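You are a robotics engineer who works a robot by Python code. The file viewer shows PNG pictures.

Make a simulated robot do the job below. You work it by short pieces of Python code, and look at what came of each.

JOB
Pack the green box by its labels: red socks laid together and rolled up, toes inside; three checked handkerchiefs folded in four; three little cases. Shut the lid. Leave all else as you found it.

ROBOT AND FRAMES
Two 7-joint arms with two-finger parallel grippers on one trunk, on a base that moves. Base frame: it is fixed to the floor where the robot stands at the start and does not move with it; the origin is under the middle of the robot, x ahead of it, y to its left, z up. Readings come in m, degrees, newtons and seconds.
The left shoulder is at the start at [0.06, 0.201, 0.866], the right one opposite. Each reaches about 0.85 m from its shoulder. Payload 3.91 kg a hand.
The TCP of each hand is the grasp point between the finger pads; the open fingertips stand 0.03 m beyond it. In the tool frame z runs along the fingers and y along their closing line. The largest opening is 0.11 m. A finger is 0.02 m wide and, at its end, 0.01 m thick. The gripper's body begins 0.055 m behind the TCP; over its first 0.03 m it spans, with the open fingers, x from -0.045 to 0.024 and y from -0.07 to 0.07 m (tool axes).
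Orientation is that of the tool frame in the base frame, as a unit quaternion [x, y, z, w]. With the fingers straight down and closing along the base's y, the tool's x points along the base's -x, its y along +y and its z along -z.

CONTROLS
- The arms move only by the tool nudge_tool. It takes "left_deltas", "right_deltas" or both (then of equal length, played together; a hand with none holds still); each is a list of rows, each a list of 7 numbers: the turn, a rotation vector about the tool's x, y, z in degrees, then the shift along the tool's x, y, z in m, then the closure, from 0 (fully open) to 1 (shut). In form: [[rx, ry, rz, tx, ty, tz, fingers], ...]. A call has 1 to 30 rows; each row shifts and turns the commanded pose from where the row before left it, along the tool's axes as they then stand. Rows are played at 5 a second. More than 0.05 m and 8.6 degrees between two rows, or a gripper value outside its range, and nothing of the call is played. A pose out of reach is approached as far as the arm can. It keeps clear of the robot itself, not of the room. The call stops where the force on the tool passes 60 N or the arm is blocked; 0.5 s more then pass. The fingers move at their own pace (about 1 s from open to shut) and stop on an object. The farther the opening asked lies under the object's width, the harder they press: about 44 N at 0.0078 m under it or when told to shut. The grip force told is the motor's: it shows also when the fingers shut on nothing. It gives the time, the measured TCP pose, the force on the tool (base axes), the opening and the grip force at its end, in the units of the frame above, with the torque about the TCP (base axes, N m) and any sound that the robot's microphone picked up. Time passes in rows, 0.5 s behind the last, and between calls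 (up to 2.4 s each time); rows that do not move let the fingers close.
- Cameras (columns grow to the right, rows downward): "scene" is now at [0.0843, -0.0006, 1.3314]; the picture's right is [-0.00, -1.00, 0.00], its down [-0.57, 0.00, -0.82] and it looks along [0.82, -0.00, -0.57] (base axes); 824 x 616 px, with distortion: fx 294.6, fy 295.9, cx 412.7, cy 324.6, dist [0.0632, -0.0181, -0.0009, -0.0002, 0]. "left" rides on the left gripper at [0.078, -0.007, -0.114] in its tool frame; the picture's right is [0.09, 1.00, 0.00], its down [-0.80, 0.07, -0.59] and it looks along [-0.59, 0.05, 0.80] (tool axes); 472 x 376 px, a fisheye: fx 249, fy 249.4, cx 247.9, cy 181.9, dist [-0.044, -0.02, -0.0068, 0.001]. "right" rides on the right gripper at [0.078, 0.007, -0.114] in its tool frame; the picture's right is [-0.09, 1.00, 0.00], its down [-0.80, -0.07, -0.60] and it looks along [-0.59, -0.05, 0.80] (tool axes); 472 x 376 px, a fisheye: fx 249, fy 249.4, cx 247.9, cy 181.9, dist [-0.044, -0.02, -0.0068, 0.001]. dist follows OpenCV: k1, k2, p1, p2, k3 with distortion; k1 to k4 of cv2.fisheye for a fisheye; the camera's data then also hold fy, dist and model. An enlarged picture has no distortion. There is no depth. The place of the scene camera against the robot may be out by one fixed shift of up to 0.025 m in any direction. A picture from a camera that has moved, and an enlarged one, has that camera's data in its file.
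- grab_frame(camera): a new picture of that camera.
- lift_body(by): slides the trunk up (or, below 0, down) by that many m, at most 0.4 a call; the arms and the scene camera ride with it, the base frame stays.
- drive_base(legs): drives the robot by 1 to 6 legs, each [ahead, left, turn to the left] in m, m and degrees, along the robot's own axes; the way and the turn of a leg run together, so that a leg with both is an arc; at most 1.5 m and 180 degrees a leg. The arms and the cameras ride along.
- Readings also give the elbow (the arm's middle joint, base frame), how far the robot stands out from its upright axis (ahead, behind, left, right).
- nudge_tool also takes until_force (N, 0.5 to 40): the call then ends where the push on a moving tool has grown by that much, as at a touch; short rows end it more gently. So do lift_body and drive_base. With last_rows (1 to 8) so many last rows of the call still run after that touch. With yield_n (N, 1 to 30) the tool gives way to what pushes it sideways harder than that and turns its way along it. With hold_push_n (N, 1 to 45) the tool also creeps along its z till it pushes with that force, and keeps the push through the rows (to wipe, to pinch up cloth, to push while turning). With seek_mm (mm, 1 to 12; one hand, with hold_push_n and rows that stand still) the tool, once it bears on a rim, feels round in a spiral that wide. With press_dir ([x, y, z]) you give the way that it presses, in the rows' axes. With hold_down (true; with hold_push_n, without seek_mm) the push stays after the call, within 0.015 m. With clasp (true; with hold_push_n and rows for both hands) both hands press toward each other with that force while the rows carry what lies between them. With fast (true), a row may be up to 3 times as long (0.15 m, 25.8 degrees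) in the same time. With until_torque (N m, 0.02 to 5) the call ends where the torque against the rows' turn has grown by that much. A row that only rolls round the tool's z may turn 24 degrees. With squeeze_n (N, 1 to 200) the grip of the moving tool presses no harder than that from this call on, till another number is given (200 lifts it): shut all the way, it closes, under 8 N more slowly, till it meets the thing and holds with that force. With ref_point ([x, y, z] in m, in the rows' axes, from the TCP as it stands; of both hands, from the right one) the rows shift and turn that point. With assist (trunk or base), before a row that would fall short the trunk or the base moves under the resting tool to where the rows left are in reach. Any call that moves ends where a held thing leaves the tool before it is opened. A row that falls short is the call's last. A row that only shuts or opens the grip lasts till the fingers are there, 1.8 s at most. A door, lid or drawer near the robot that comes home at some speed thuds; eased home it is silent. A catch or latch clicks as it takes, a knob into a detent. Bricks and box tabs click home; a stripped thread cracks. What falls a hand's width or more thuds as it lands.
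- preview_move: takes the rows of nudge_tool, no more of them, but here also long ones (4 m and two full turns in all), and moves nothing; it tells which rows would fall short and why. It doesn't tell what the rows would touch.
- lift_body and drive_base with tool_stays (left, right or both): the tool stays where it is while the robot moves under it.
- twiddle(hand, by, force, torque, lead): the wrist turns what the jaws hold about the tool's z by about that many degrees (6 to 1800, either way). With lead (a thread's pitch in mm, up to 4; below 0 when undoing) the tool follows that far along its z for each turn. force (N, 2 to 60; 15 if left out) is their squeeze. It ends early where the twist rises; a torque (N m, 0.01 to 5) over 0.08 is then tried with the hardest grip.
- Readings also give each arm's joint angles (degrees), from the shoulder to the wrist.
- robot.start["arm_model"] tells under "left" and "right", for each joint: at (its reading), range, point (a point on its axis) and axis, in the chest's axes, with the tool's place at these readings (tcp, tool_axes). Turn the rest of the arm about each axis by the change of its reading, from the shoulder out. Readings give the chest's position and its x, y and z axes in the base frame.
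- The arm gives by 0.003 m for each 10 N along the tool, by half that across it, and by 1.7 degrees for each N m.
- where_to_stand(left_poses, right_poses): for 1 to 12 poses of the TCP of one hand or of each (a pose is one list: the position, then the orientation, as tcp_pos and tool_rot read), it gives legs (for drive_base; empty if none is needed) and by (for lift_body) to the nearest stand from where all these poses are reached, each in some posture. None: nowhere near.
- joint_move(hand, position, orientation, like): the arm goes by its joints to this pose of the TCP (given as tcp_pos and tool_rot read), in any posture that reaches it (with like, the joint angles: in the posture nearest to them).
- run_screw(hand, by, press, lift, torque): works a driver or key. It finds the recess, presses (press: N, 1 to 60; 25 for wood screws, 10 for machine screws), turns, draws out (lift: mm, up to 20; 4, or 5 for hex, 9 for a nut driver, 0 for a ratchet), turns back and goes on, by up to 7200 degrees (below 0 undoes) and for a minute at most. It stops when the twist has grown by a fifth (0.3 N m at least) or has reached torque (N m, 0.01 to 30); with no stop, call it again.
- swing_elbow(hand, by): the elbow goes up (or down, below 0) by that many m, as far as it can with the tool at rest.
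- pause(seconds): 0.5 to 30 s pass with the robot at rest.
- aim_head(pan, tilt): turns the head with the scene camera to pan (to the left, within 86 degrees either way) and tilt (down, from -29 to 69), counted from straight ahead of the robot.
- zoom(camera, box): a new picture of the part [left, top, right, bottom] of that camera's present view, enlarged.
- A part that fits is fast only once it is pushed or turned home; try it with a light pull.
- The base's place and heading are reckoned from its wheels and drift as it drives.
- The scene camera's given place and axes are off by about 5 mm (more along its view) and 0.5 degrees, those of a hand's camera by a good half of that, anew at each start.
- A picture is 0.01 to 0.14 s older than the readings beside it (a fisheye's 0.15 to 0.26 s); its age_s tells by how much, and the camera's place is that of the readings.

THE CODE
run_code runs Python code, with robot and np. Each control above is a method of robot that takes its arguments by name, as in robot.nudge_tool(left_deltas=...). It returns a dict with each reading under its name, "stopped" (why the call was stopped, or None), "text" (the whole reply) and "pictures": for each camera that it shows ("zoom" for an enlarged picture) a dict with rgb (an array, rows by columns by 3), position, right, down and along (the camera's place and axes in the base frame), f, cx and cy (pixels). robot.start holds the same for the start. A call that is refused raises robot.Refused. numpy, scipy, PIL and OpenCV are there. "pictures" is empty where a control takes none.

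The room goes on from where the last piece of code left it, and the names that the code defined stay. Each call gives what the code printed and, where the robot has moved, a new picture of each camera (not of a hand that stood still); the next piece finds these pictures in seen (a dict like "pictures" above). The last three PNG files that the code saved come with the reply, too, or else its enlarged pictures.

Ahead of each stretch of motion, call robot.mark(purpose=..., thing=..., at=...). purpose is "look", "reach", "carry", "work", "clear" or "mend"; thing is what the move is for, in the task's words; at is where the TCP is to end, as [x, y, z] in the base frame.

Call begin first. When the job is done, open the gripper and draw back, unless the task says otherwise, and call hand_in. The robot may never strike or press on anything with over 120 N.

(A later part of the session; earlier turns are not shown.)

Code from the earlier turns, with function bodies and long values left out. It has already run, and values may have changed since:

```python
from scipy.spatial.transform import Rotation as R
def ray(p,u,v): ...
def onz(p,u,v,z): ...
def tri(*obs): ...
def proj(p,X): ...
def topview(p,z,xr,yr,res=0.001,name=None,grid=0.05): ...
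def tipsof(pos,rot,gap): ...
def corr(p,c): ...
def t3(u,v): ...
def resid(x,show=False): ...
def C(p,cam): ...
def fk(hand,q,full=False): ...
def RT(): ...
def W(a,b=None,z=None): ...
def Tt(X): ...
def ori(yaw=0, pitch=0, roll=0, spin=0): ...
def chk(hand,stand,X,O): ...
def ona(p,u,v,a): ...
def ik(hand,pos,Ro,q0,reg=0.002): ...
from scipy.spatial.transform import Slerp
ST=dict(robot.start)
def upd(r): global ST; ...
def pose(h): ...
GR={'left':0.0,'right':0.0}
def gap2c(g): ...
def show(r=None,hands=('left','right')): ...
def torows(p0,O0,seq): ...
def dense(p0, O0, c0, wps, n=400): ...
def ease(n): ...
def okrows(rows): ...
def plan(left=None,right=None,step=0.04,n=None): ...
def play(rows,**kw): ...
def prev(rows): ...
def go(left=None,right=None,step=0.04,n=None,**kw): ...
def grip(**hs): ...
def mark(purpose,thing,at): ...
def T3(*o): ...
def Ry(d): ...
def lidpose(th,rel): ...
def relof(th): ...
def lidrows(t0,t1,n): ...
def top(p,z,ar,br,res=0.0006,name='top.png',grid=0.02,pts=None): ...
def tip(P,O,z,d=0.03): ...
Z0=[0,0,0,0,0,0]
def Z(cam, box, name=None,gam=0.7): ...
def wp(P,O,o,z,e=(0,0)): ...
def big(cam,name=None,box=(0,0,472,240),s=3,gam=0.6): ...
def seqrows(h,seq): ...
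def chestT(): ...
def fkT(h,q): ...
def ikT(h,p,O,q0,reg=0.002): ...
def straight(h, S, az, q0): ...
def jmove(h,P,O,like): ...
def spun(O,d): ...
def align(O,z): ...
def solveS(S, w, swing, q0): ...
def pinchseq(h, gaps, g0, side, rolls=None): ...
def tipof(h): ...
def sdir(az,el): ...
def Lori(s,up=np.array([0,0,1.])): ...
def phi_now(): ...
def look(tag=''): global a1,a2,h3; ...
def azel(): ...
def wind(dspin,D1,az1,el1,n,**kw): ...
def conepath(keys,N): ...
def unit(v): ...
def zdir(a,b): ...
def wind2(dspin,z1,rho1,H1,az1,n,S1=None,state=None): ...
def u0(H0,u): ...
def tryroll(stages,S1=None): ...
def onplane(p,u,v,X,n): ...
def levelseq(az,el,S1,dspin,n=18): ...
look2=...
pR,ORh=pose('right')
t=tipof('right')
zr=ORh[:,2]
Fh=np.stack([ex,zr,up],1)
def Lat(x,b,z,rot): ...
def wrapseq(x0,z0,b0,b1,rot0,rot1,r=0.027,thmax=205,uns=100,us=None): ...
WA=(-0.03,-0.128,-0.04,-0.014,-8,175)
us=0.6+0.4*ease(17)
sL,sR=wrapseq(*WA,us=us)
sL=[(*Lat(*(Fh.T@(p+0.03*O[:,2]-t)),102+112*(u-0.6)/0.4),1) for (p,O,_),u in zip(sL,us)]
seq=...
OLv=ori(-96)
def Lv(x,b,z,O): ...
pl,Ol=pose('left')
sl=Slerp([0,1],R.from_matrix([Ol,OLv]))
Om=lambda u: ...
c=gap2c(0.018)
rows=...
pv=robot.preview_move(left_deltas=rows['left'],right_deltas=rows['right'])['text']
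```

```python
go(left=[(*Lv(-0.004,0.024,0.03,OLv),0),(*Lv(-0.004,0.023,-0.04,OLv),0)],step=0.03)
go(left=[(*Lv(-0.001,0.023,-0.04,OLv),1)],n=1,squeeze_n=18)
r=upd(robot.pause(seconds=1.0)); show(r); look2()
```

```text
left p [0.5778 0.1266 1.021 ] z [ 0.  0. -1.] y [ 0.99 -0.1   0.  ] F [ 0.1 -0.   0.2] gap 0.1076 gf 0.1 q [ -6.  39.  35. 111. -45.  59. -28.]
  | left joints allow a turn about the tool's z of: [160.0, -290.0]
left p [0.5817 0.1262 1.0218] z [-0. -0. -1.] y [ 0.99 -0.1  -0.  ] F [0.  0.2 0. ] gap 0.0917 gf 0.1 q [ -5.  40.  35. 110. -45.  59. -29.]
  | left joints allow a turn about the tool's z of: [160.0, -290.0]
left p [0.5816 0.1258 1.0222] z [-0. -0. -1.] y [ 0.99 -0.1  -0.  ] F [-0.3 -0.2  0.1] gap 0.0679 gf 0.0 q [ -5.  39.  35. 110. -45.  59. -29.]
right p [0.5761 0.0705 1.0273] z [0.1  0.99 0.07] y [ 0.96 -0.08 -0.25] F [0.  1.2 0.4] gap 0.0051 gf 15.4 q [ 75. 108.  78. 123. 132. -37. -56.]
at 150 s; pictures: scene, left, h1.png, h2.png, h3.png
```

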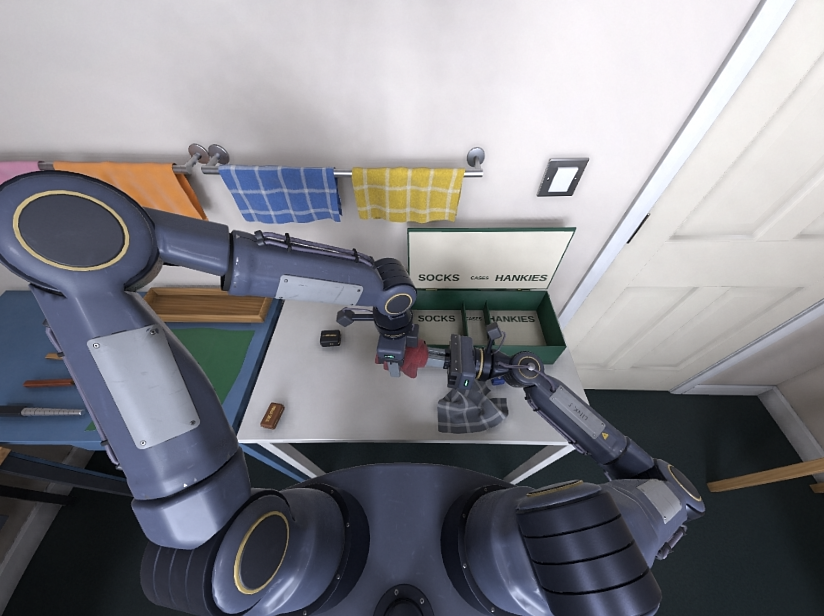

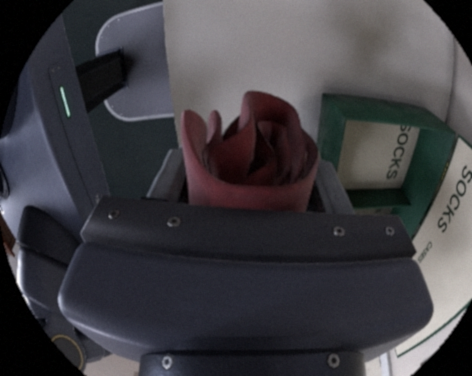

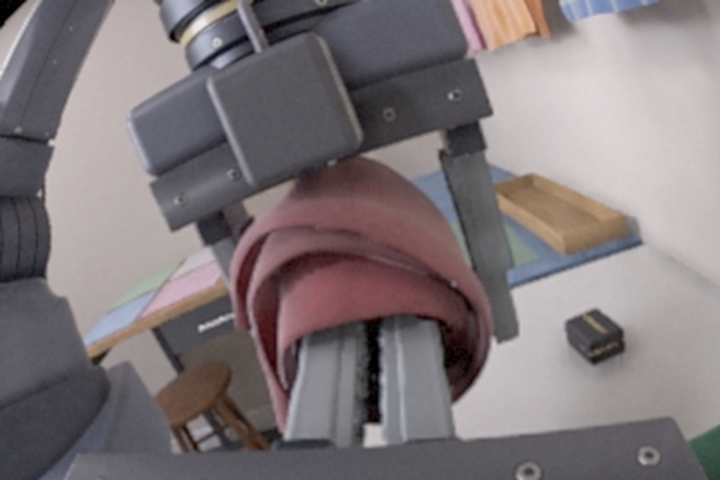

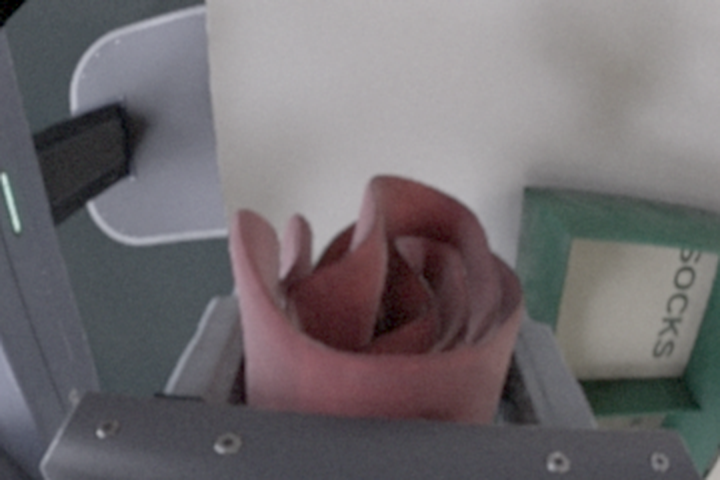

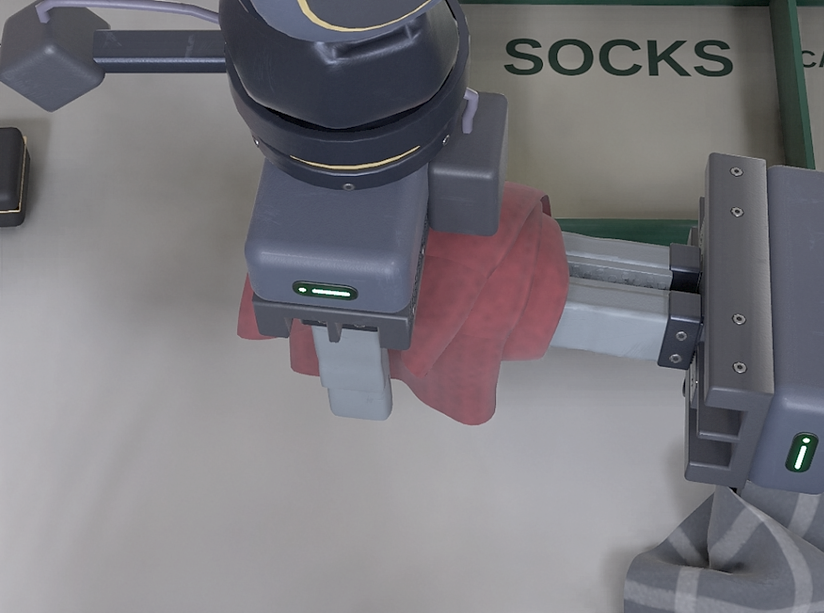

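```python
r=play({'left':[Z0+[1]]*4}); show(hands=('right',)); look2()
```

```text
left p [0.5815 0.1264 1.0224] z [ 0. -0. -1.] y [ 0.99 -0.1   0.  ] F [-0.1  2.6  1.1] gap 0.0215 gf 14.6 q [ -5.  39.  35. 110. -45.  59. -28.]
  | left joints allow a turn about the tool's z of: [160.0, -290.0]
right p [0.576  0.0697 1.0272] z [0.11 0.99 0.07] y [ 0.96 -0.09 -0.25] F [-0.1 -1.  -0.4] gap 0.0051 gf 14.1 q [ 75. 108.  78. 123. 132. -37. -56.]
at 154 s; pictures: scene, left, h1.png, h2.png, h3.png
```

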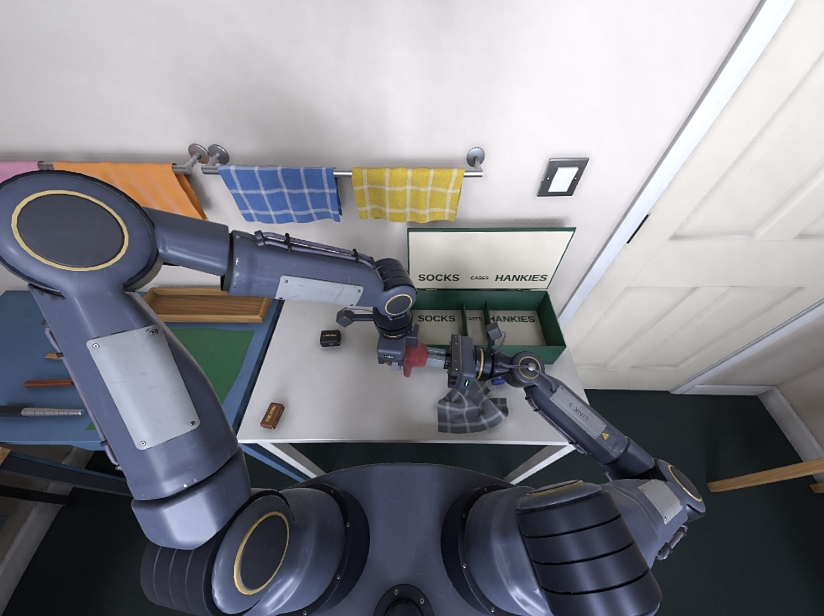

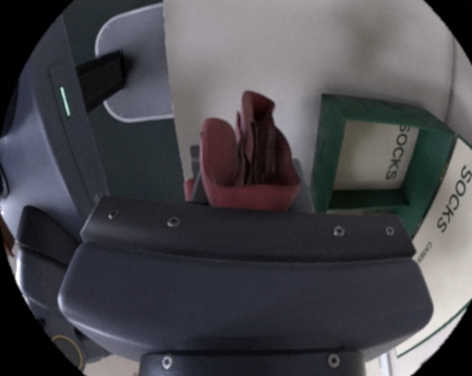

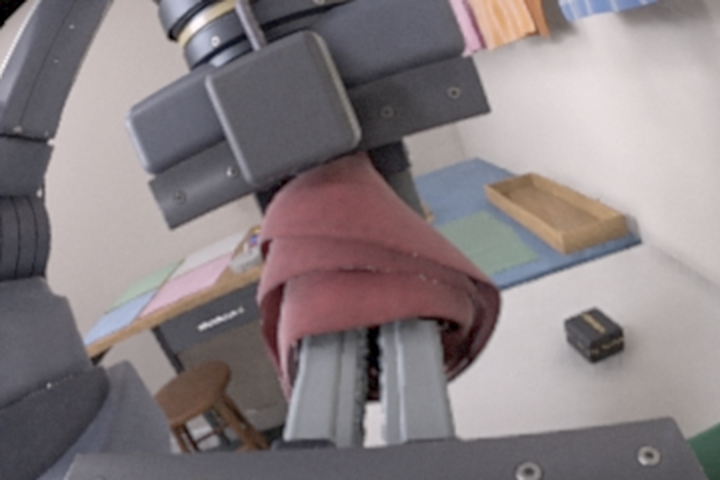

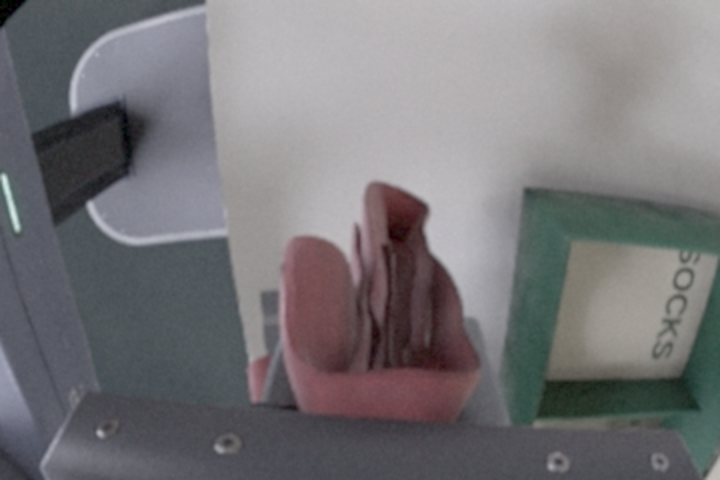

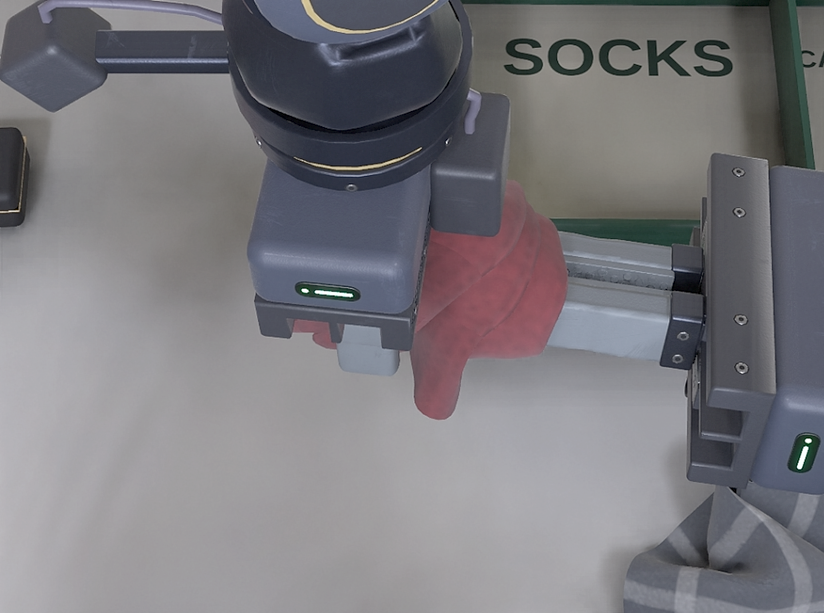

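```python
c=gap2c(0.0095)
mark('clear','rolled socks',pose('right')[0]-zr*0.05)
grip(right=c)
r=play({'right':[[0,0,0,0,0,-d,c] for d in (0.002,0.004,0.005,0.005,0.006)]}); show(hands=('left',)); look2()
```

```text
right p [0.5759 0.0695 1.0276] z [0.11 0.99 0.07] y [ 0.96 -0.09 -0.25] F [-0.7 -1.1  0.6] gap 0.0094 gf 0.0 q [ 75. 108.  78. 123. 132. -37. -56.]
  | right joints allow a turn about the tool's z of: [250.0, -120.0]
right p [0.5736 0.0485 1.0262] z [0.11 0.99 0.08] y [ 0.97 -0.09 -0.24] F [0.1 1.1 0.7] gap 0.009 gf 0.1 q [ 79. 108.  79. 122. 134. -41. -58.]
  | right joints allow a turn about the tool's z of: [250.0, -120.0]
left p [0.5819 0.1261 1.022 ] z [-0.   -0.01 -1.  ] y [ 0.99 -0.1  -0.  ] F [-0.4  0.1  0.1] gap 0.0183 gf 14.4 q [ -5.  39.  35. 110. -45.  59. -29.]
at 157 s; pictures: scene, right, left, h1.png, h2.png, h3.png
```

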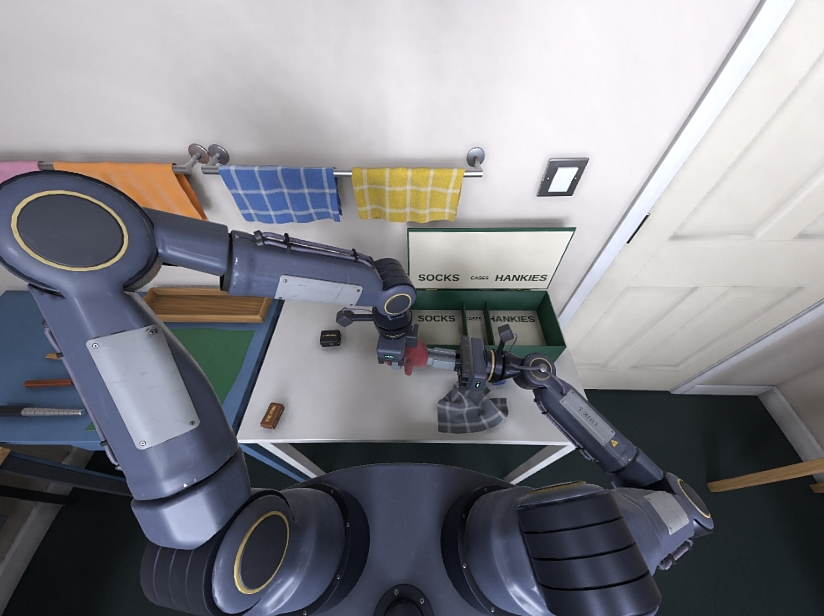

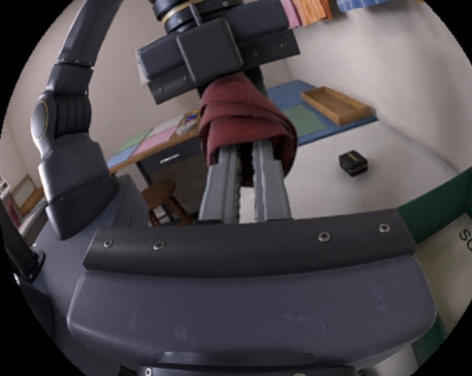

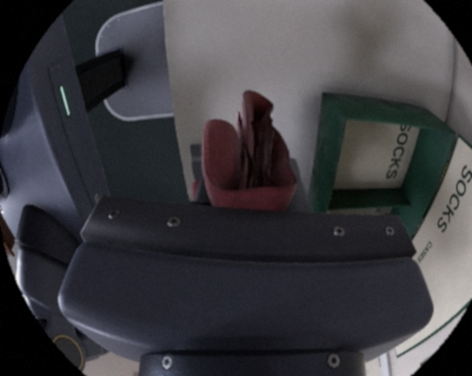

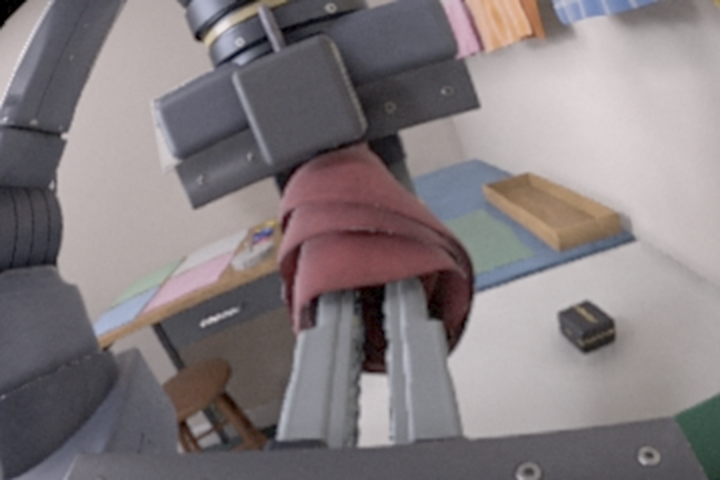

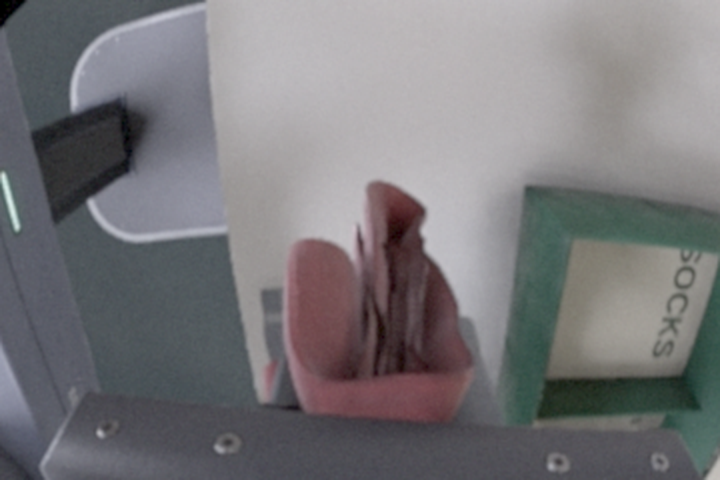

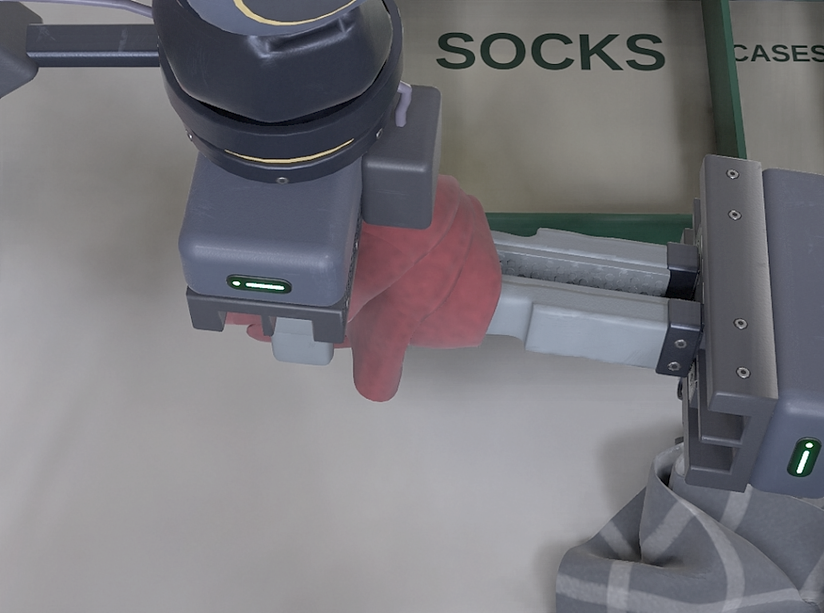

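```python
c=GR['right']; OB=ori(-90,0,18); print(OB[:,2],OB[:,0])
rl=plan(left=[(tip([0.66,0.115],ori(-94,0,6),0.995),ori(-94,0,6),1),(tip([0.785,0.04],OB,0.965),OB,1),(tip([0.812,0.03],OB,0.90),OB,1)],step=0.03)['left']
rr=[[0,0,0,0,0,-d,c] for d in (0.008,0.014,0.022,0.028,0.025,0.015,0.008)]
rl=[Z0+[1]]*3+rl; rr+= [Z0+[c]]*(len(rl)-len(rr))
pv=robot.preview_move(left_deltas=rl,right_deltas=rr)['text']; print(pv)
if 'every row' in pv and OB[0,2]>0:
    mark('carry','rolled socks',tip([0.80,0.03],OB,0.822)); r=play({'left':rl,'right':rr})
    a2=big('left','h2.png',box=(60,0,420,240),s=2); h3=Z('scene',[385,250,505,370],'h3.png')
```

```text
[ 0.309   0.     -0.9511] [-0.  1.  0.]
every row is in reach
left p [0.8022 0.0295 0.9288] z [ 0.31  0.01 -0.95] y [ 0.95 -0.    0.31] F [-0.   0.6 -0.1] gap 0.0179 gf 16.0 q [-17.  72.  22.  66. -63.  54. -27.]
right p [ 0.5604 -0.0702  1.0172] z [0.11 0.99 0.08] y [ 0.97 -0.09 -0.25] F [0.  1.1 0.9] gap 0.009 gf 0.0 q [ 93. 106.  88. 116. 145. -64. -65.]
  | left joints allow a turn about the tool's z of: [140.0, -260.0] | right joints allow a turn about the tool's z of: [250.0, -110.0]
at 161 s; pictures: scene, right, left, h2.png, h3.png
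```

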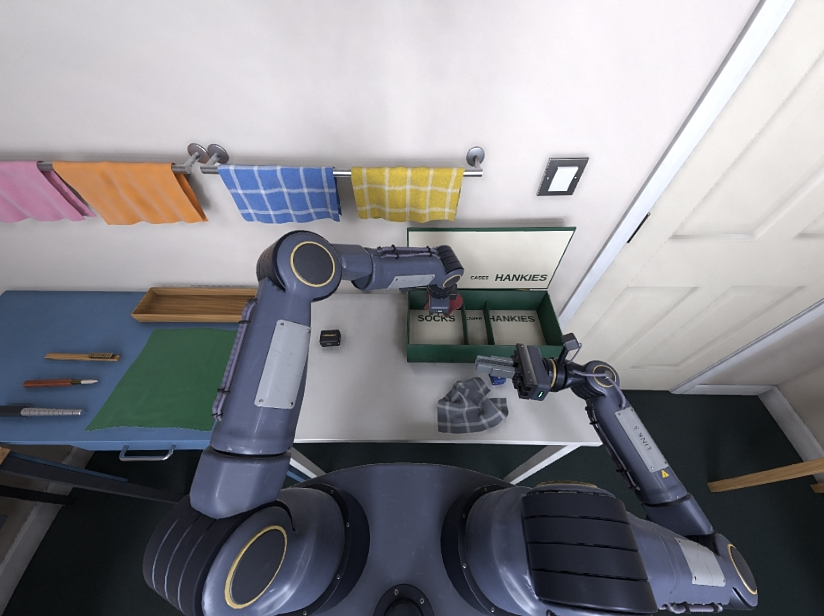

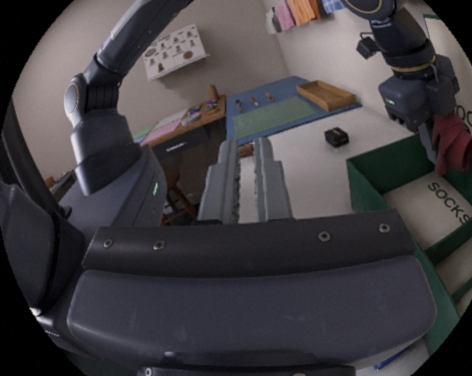

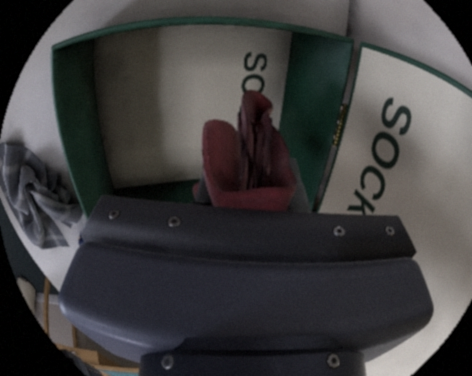

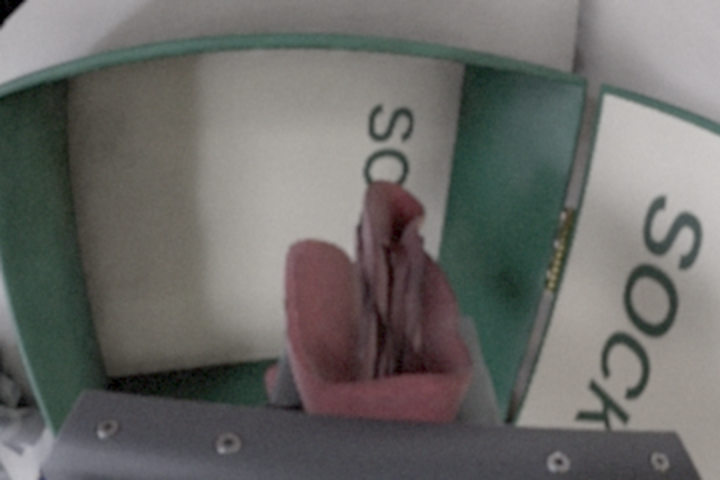

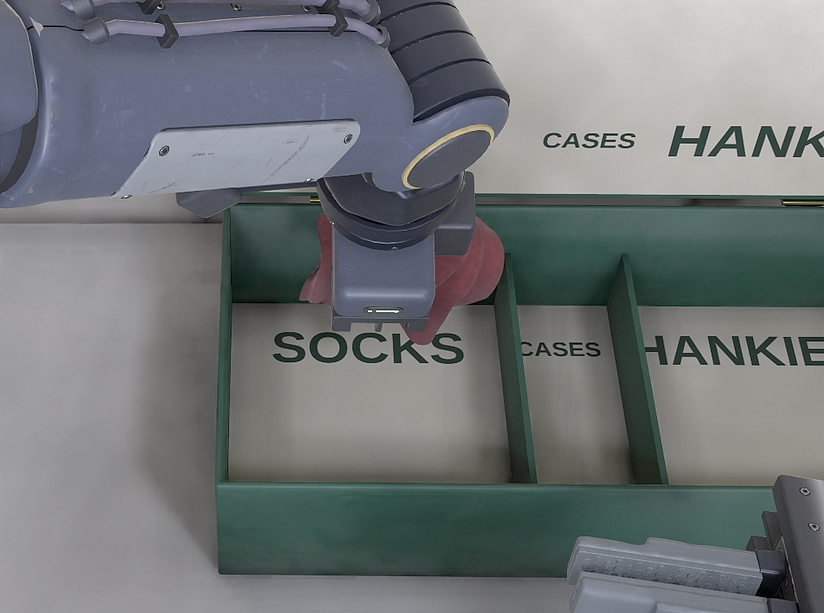

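```python
for nme,uv in [('div1 top',(510,254)),('div2 top',(625,254)),('floor L',(232,303)),('floor d1',(495,305)),('floor d1r',(516,305)),('floor d2',(608,306)),('rim',(228,207))]:
    print(nme,ona(h3,*uv,0.879))
for nme,uv in [('front rim L',(217,485)),('front rim',(700,489)),('back rim L',(224,206))]: print(nme,Tt(onz(h3,*uv,0.897)))
print(Tt(onz(h3,503,260,0.94)),Tt(onz(h3,301,297,0.92)))
```

```text
div1 top [ 0.879  -0.0653  0.8565]
div2 top [ 0.879  -0.1354  0.8574]
floor L [0.879  0.1055 0.8063]
floor d1 [ 0.879  -0.0626  0.8066]
floor d1r [ 0.879  -0.0759  0.8068]
floor d2 [ 0.879  -0.1346  0.8067]
rim [0.879  0.1069 0.8967]
front rim L [0.6851 0.1083 0.897 ]
front rim [ 0.6857 -0.1407  0.897 ]
back rim L [0.8795 0.1092 0.897 ]
[ 0.8026 -0.0435  0.94  ] [0.792  0.0648 0.92  ]
at 161 s; pictures: none, as the robot has not moved
```

```python
mark('carry','rolled socks',tip([0.804,0.04],OB,0.817))
go(left=[(tip([0.822,0.038],OB,0.85),OB,1),(tip([0.82,0.04],OB,0.828),OB,1),(tip([0.804,0.04],OB,0.817),OB,1)],step=0.018)
mark('clear','rolled socks',tip([0.78,0.04],OB,0.93))
seq=[(tip([0.804,0.04],OB,z),OB,gap2c(gg)) for z,gg in [(0.818,0.03),(0.82,0.042),(0.822,0.054),(0.824,0.066),(0.826,0.078),(0.829,0.09),(0.831,0.098),(0.832,0.098)]]
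r=play({'left':seqrows('left',seq)})
a2=big('left','h2.png',box=(60,0,420,240),s=2)
```

```text
left p [0.795  0.0393 0.8455] z [ 0.31  0.   -0.95] y [0.95 0.   0.31] F [0.2 0.5 0.6] gap 0.0179 gf 16.2 q [-15.  79.  18.  67. -69.  45. -21.]
  | left joints allow a turn about the tool's z of: [150.0, -260.0]
left p [0.7945 0.0405 0.86  ] z [ 0.3  -0.   -0.95] y [ 0.95 -0.01  0.3 ] F [-0.1  0.4  0.1] gap 0.0975 gf 0.1 q [-15.  77.  19.  68. -68.  46. -23.]
  | left joints allow a turn about the tool's z of: [150.0, -260.0]
at 164 s; pictures: scene, left, h2.png
```

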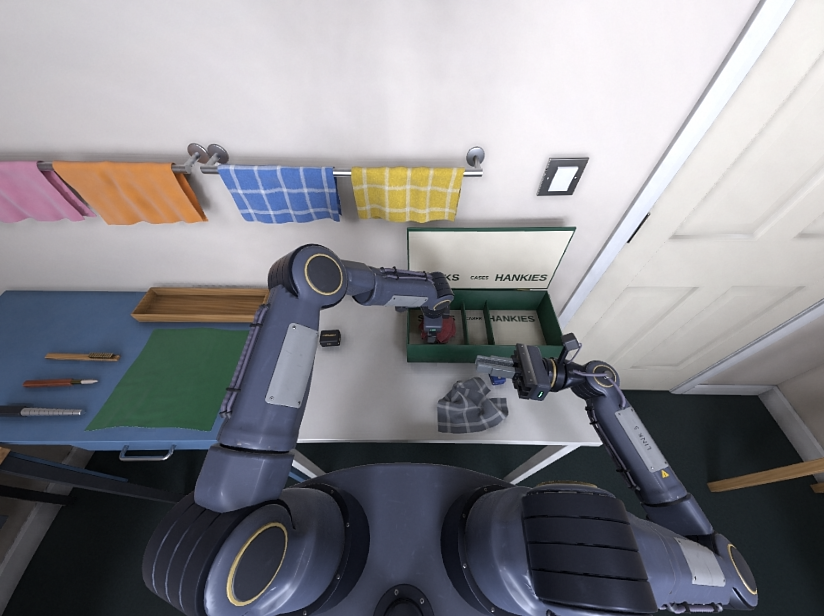

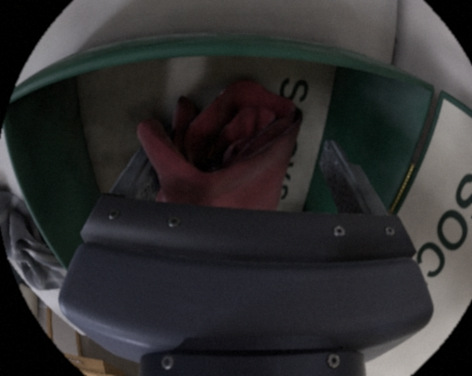

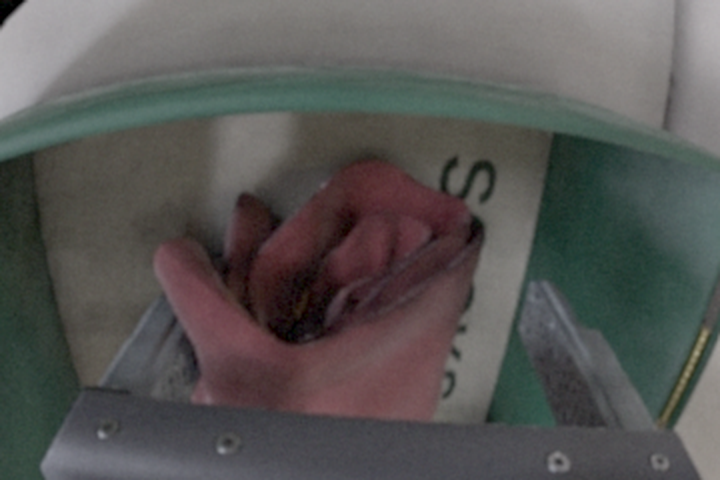

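```python
OB2=ori(-80,0,14)
rows=plan(left=[(tip([0.800,0.04],OB,0.84),OB,0),(tip([0.785,0.04],OB,0.865),OB,0),(tip([0.765,0.045],OB,0.905),OB,0),(tip([0.73,0.09],OB2,0.97),OB2,0)],step=0.02)
rows['left']=[Z0+[0]]+rows['left']
r=play(rows)
a2=Z('left',[150,90,350,230],'h2.png',0.55); h3=Z('scene',[400,280,490,355],'h3.png',0.6)
```

```text
left p [0.7219 0.0892 0.9987] z [ 0.24  0.04 -0.97] y [0.95 0.17 0.25] F [-0.1  0.4  0.1] gap 0.1096 gf 0.2 q [-14.  53.  24.  88. -58.  56. -14.]
  | left joints allow a turn about the tool's z of: [160.0, -260.0]
at 167 s; pictures: scene, left, h2.png, h3.png
```

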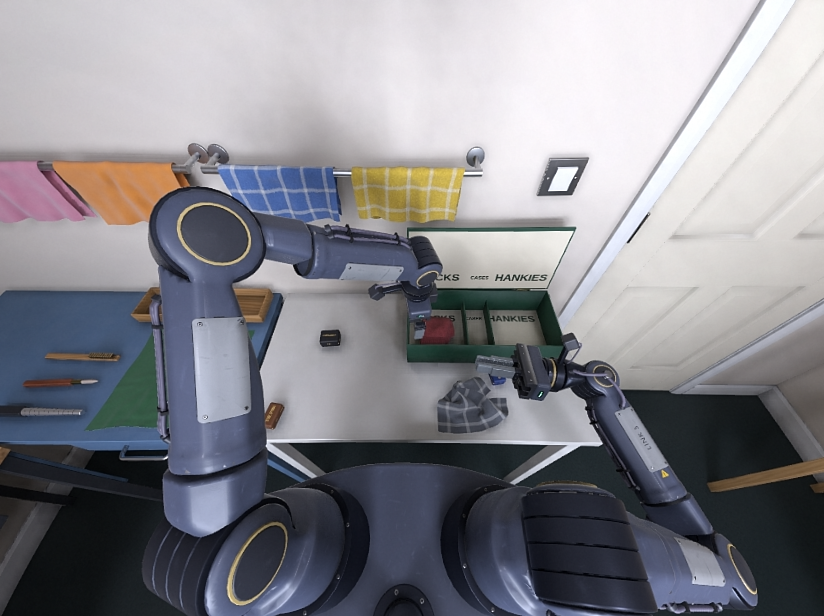

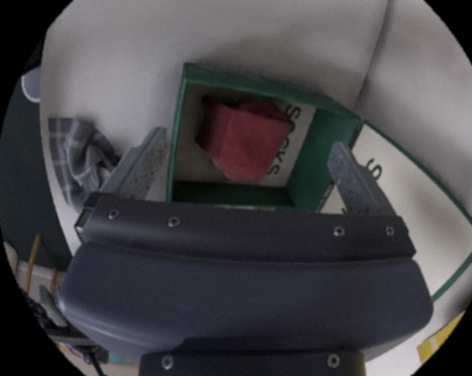

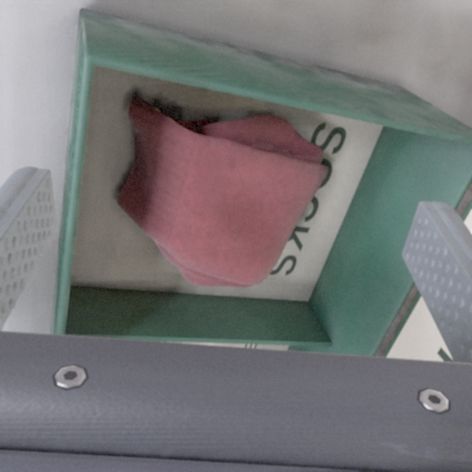

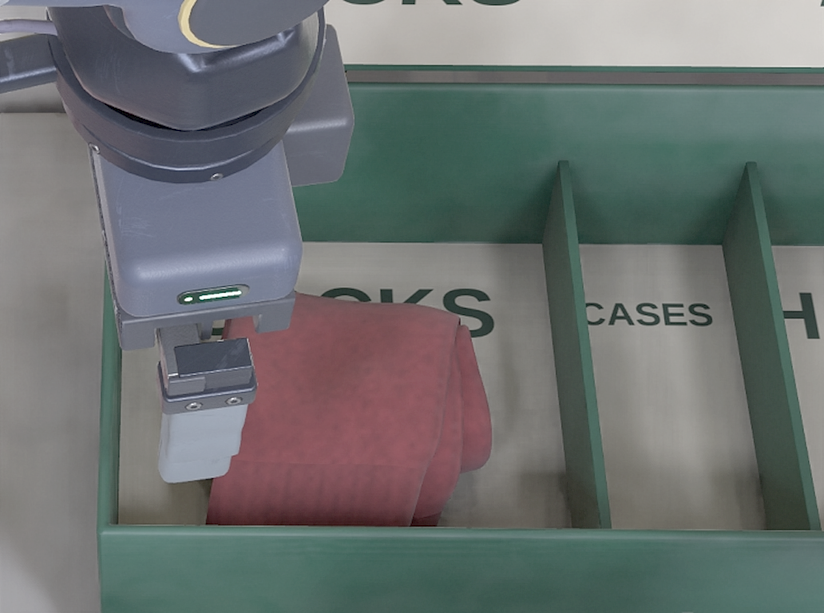

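```python
for nme,o in [('far right',((a2,252,284),(h3,461,318))),('rib right',((a2,158,243),(h3,428,465))),('inner right',((a2,195,285),(h3,490,445)))]:
    print(nme,*T3(*o))
for nme,uv,z in [('cuff L',(133,101),0.81),('cuff R',(118,200),0.81),('rib L',(197,133),0.845),('far L',(326,166),0.84),('inner L',(265,116),0.825)]: print(nme,Tt(onz(a2,*uv,z)))
```

```text
far right [ 0.808  -0.0201  0.8479] [0.0018, 0.0018]
rib right [ 0.7447 -0.003   0.8407] [0.0048, 0.0048]
inner right [ 0.7712 -0.0329  0.8285] [0.0043, 0.0043]
cuff L [0.7182 0.0724 0.81  ]
cuff R [0.7183 0.0109 0.81  ]
rib L [0.7481 0.0724 0.845 ]
far L [0.8311 0.0647 0.84  ]
inner L [0.7905 0.0823 0.825 ]
at 167 s; pictures: none, as the robot has not moved
```

```python
c=gap2c(0.026); Oa=ori(0,-11); Ob=ori(0,8)
rows=plan(left=[(tip([0.71,0.04],ori(-25,-6),0.925),ori(-25,-6),c),(tip([0.706,0.028],Oa,0.87),Oa,c),(tip([0.7045,0.028],Oa,0.8115),Oa,c)],step=0.025)
pv=robot.preview_move(left_deltas=rows['left'])['text']; print(pv)
mark('work','rolled socks',tip([0.745,0.028],Ob,0.811))
r=play(rows)
a2=big('left','h2.png',box=(60,0,420,240),s=2,gam=0.5)
```

```text
every row is in reach
left p [0.7107 0.0282 0.8411] z [-0.2   0.   -0.98] y [0. 1. 0.] F [0.  0.  0.4] gap 0.0265 gf 0.1 q [-18.  81.  14.  60. -31.  63.  44.]
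  | left joints allow a turn about the tool's z of: [230.0, -160.0]
at 173 s; pictures: scene, left, h2.png
```

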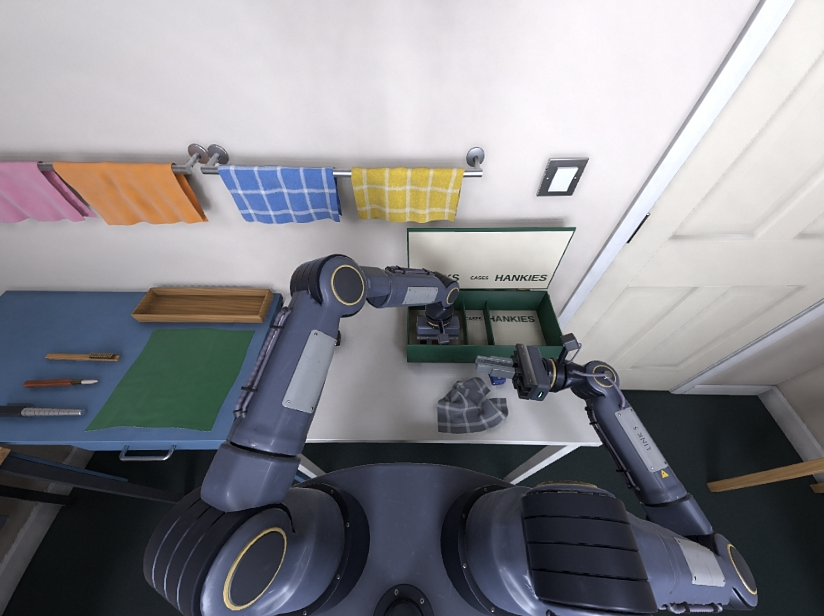

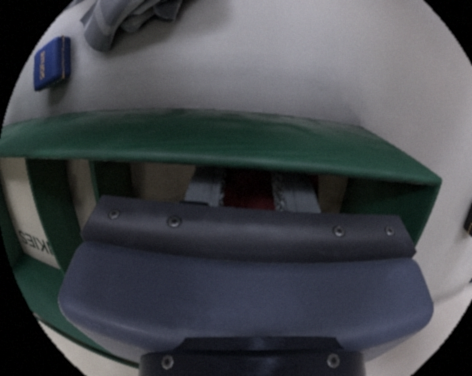

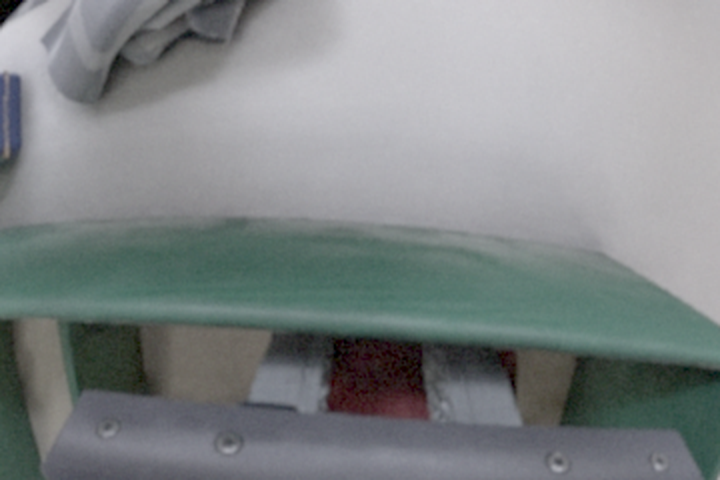

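```python
go(left=[(tip([0.712,0.028],ori(0,-8),0.8095),ori(0,-8),c),(tip([0.748,0.028],Ob,0.8095),Ob,c)],step=0.015)
mark('clear','rolled socks',[0.66,0.10,1.0])
Om_=ori(0,-2)
go(left=[(tip([0.728,0.028],Om_,0.818),Om_,c),(tip([0.72,0.028],Om_,0.86),Om_,c),(tip([0.712,0.035],Om_,0.915),Om_,c),(tip([0.64,0.14],ori(-10,0),0.96),ori(-10,0),gap2c(0.04))],step=0.03)
h3=Z('scene',[400,280,490,355],'h3.png',0.6); gh=Z('scene',[425,365,525,440],'gh.png',0.8)
```

```text
left p [0.7439 0.0279 0.84  ] z [ 0.14 -0.   -0.99] y [ 0.  1. -0.] F [-0.4  0.3  0.3] gap 0.0257 gf 0.1 q [-24.  76.   6.  70. -42.  42.  57.]
  | left joints allow a turn about the tool's z of: [240.0, -170.0]
left p [0.64   0.1396 0.9898] z [ 0.  0. -1.] y [0.17 0.99 0.  ] F [-0.3  0.   0.3] gap 0.0398 gf 0.3 q [-14.  43.  15. 101. -36.  52.  42.]
  | left joints allow a turn about the tool's z of: [230.0, -210.0]
at 177 s; pictures: scene, left, h3.png, gh.png
```

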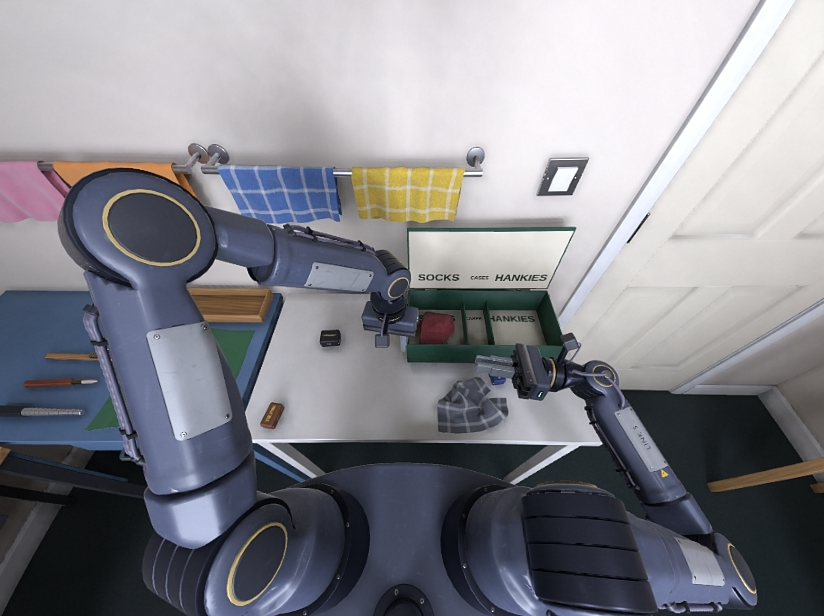

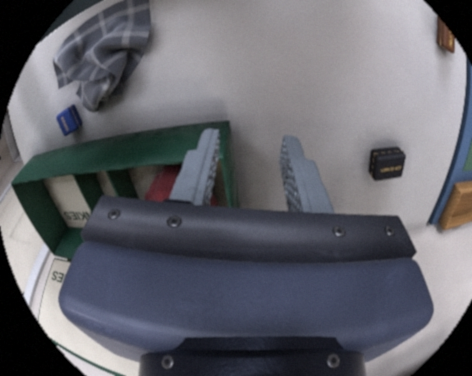

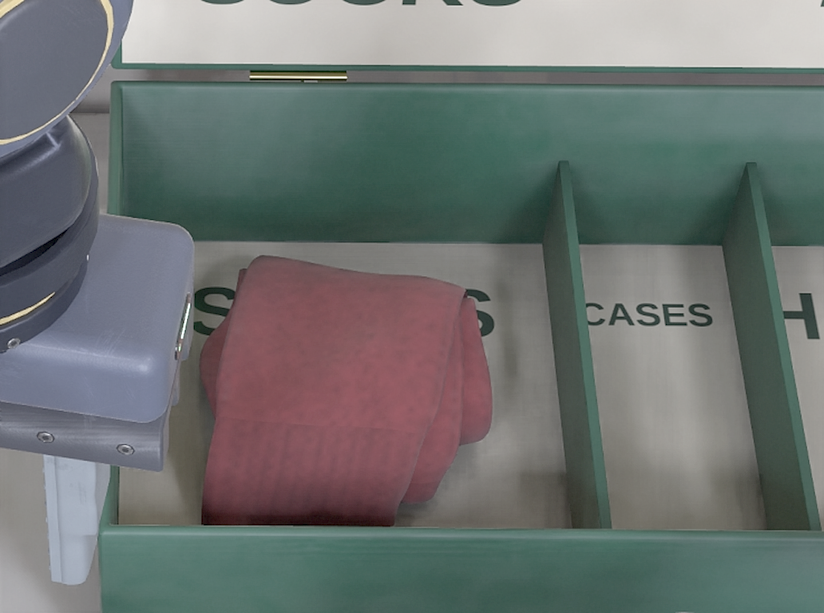

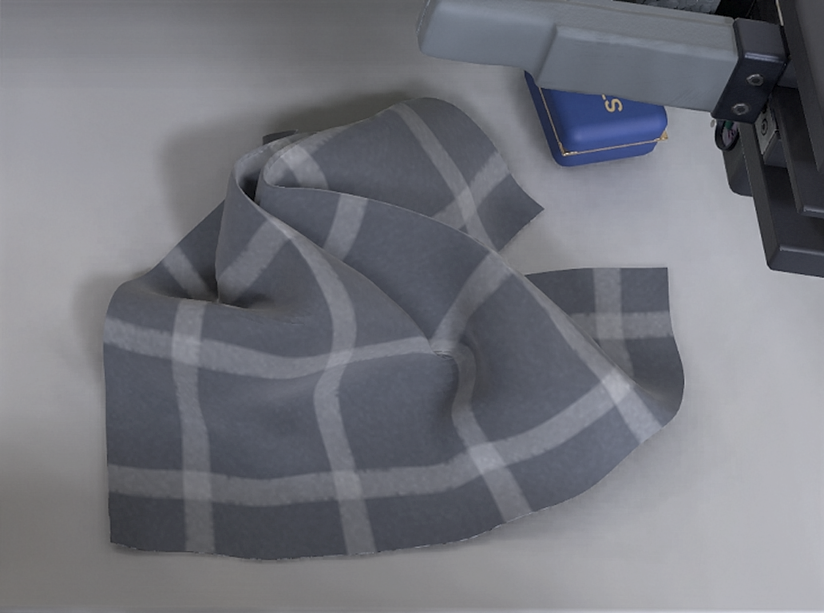

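```python
for nme,uv in dict(A=(110,542),A2=(215,555),A3=(107,470),B=(667,268),B2=(672,335),B3=(560,269),C=(543,209)).items(): print(nme,Tt(onz(gh,*uv,0.802)))
top(gh,0.802,(0.46,0.70),(-0.19,0.07),0.0003,'t1.png',0.01)
qa=np.array(ST['right_joint angles'])
for yaw in (160,150):
    Pp=tip([0.585,-0.135],ori(yaw),0.92); q,e=ikT('right',Pp,ori(yaw),[5,35,10,120,-10,25,-140],0.004); print(np.round(q),e,fkT('right',q)[2][3])
for u in np.linspace(0,1,9):
    p,O,pts=fkT('right',qa+(q-qa)*u); print(np.round(p,2),np.round(O[:,2],2),np.round(pts[5],2),np.round(pts[3],2))
```

```text
A [0.4913 0.0267 0.802 ]
A2 [ 0.4878 -0.0053  0.802 ]
A3 [0.5133 0.0268 0.802 ]
B [ 0.5819 -0.1588  0.802 ]
B2 [ 0.5592 -0.1566  0.802 ]
B3 [ 0.581  -0.1238  0.802 ]
C [ 0.6019 -0.1211  0.802 ]
[  -1.   28.   -6.  121.  -32.   33. -137.] 6.108402055006787e-05 [ 0.4273 -0.2021  1.4157]
[  -3.   28.   -9.  121.  -30.   33. -129.] 8.14251020297349e-05 [ 0.4278 -0.1959  1.4175]
[ 0.56 -0.07  1.02] [0.11 0.99 0.08] [ 0.54 -0.27  1.  ] [ 0.25 -0.38  0.94]
[ 0.58 -0.02  0.93] [ 0.07  0.93 -0.36] [ 0.56 -0.21  1.  ] [ 0.32 -0.4   0.99]
[ 0.6  -0.    0.86] [ 0.12  0.75 -0.65] [ 0.57 -0.16  1.  ] [ 0.39 -0.41  1.05]
[ 0.62 -0.    0.84] [ 0.23  0.6  -0.76] [ 0.57 -0.13  0.99] [ 0.45 -0.39  1.11]
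[0.63 0.   0.84] [ 0.3   0.57 -0.77] [ 0.57 -0.12  1.  ] [ 0.49 -0.35  1.18]
[0.63 0.   0.86] [ 0.26  0.58 -0.77] [ 0.58 -0.11  1.02] [ 0.51 -0.31  1.25]
[ 0.61 -0.01  0.88] [ 0.13  0.53 -0.84] [ 0.58 -0.12  1.05] [ 0.5  -0.26  1.32]
[ 0.59 -0.06  0.91] [ 0.02  0.32 -0.95] [ 0.59 -0.13  1.1 ] [ 0.47 -0.22  1.37]
[ 0.59 -0.14  0.95] [-0.  0. -1.] [ 0.59 -0.14  1.16] [ 0.43 -0.2   1.42]
at 177 s; pictures: t1.png
```

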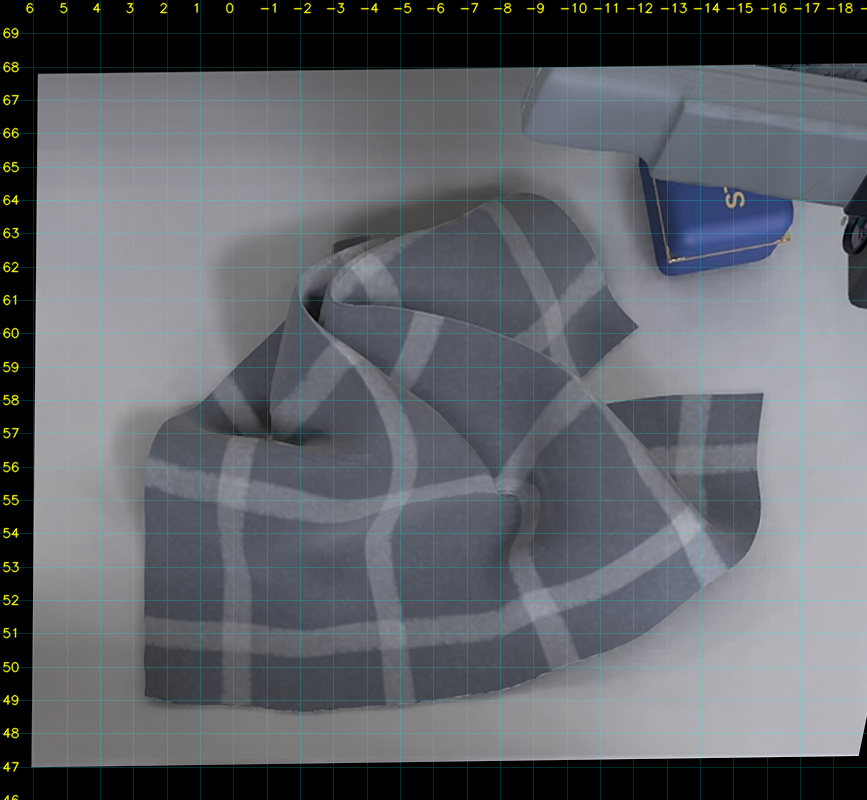

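```python
for P_,O_ in [([0.58,-0.22,1.06],ori(130,0)),([0.60,-0.25,1.05],ori(120,0,-20)),([0.58,-0.28,1.08],ori(110,0))]:
  for sw in (10,40):
    q,e=ikT('right',np.array(P_),O_,[10+sw/2,25,sw,110,0,50,-110],0.004); 
    pp=np.array([fkT('right',qa+(q-qa)*u)[0]+0.03*fkT('right',qa+(q-qa)*u)[1][:,2] for u in np.linspace(0,1,9)])
    print(P_,np.round(q),round(e,4),'\n  ',pp.round(2).tolist())
```

```text
[0.58, -0.22, 1.06] [  17.   10.    6.  113.  -25.   55. -127.] 0.0 
   [[0.56, -0.04, 1.02], [0.61, -0.02, 0.92], [0.65, -0.04, 0.87], [0.7, -0.06, 0.87], [0.72, -0.05, 0.9], [0.71, -0.04, 0.94], [0.67, -0.06, 0.96], [0.62, -0.12, 0.98], [0.58, -0.22, 1.03]]
[0.58, -0.22, 1.06] [  38.   11.   29.  113.  -30.   57. -123.] 0.0 
   [[0.56, -0.04, 1.02], [0.62, -0.04, 0.93], [0.68, -0.07, 0.89], [0.73, -0.1, 0.91], [0.75, -0.09, 0.96], [0.73, -0.06, 0.99], [0.68, -0.06, 1.0], [0.62, -0.12, 1.0], [0.58, -0.22, 1.03]]
[0.6, -0.25, 1.05] [  30.    7.    4.  116.   -2.   37. -148.] 0.0001 
   [[0.56, -0.04, 1.02], [0.59, -0.02, 0.92], [0.62, -0.05, 0.85], [0.66, -0.09, 0.83], [0.69, -0.13, 0.86], [0.71, -0.14, 0.9], [0.7, -0.16, 0.94], [0.66, -0.19, 0.98], [0.61, -0.24, 1.02]]
[0.6, -0.25, 1.05] [  52.    8.   27.  116.   -8.   37. -142.] 0.0001 
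   [[0.56, -0.04, 1.02], [0.6, -0.04, 0.93], [0.65, -0.09, 0.88], [0.69, -0.14, 0.87], [0.72, -0.16, 0.91], [0.73, -0.17, 0.95], [0.71, -0.17, 0.98], [0.67, -0.19, 1.0], [0.61, -0.24, 1.02]]
[0.58, -0.28, 1.08] [  22.    9.    1.  106.  -22.   60. -120.] 0.0 
   [[0.56, -0.04, 1.02], [0.61, -0.03, 0.92], [0.66, -0.06, 0.85], [0.71, -0.09, 0.85], [0.74, -0.1, 0.89], [0.73, -0.1, 0.93], [0.69, -0.12, 0.96], [0.64, -0.18, 0.99], [0.58, -0.28, 1.05]]
[0.58, -0.28, 1.08] [  43.    9.   25.  106.  -26.   61. -116.] 0.0 
   [[0.56, -0.04, 1.02], [0.62, -0.05, 0.93], [0.68, -0.09, 0.88], [0.74, -0.13, 0.9], [0.76, -0.13, 0.95], [0.75, -0.12, 0.98], [0.7, -0.12, 1.0], [0.64, -0.18, 1.01], [0.58, -0.28, 1.05]]
at 177 s; pictures: none, as the robot has not moved
```

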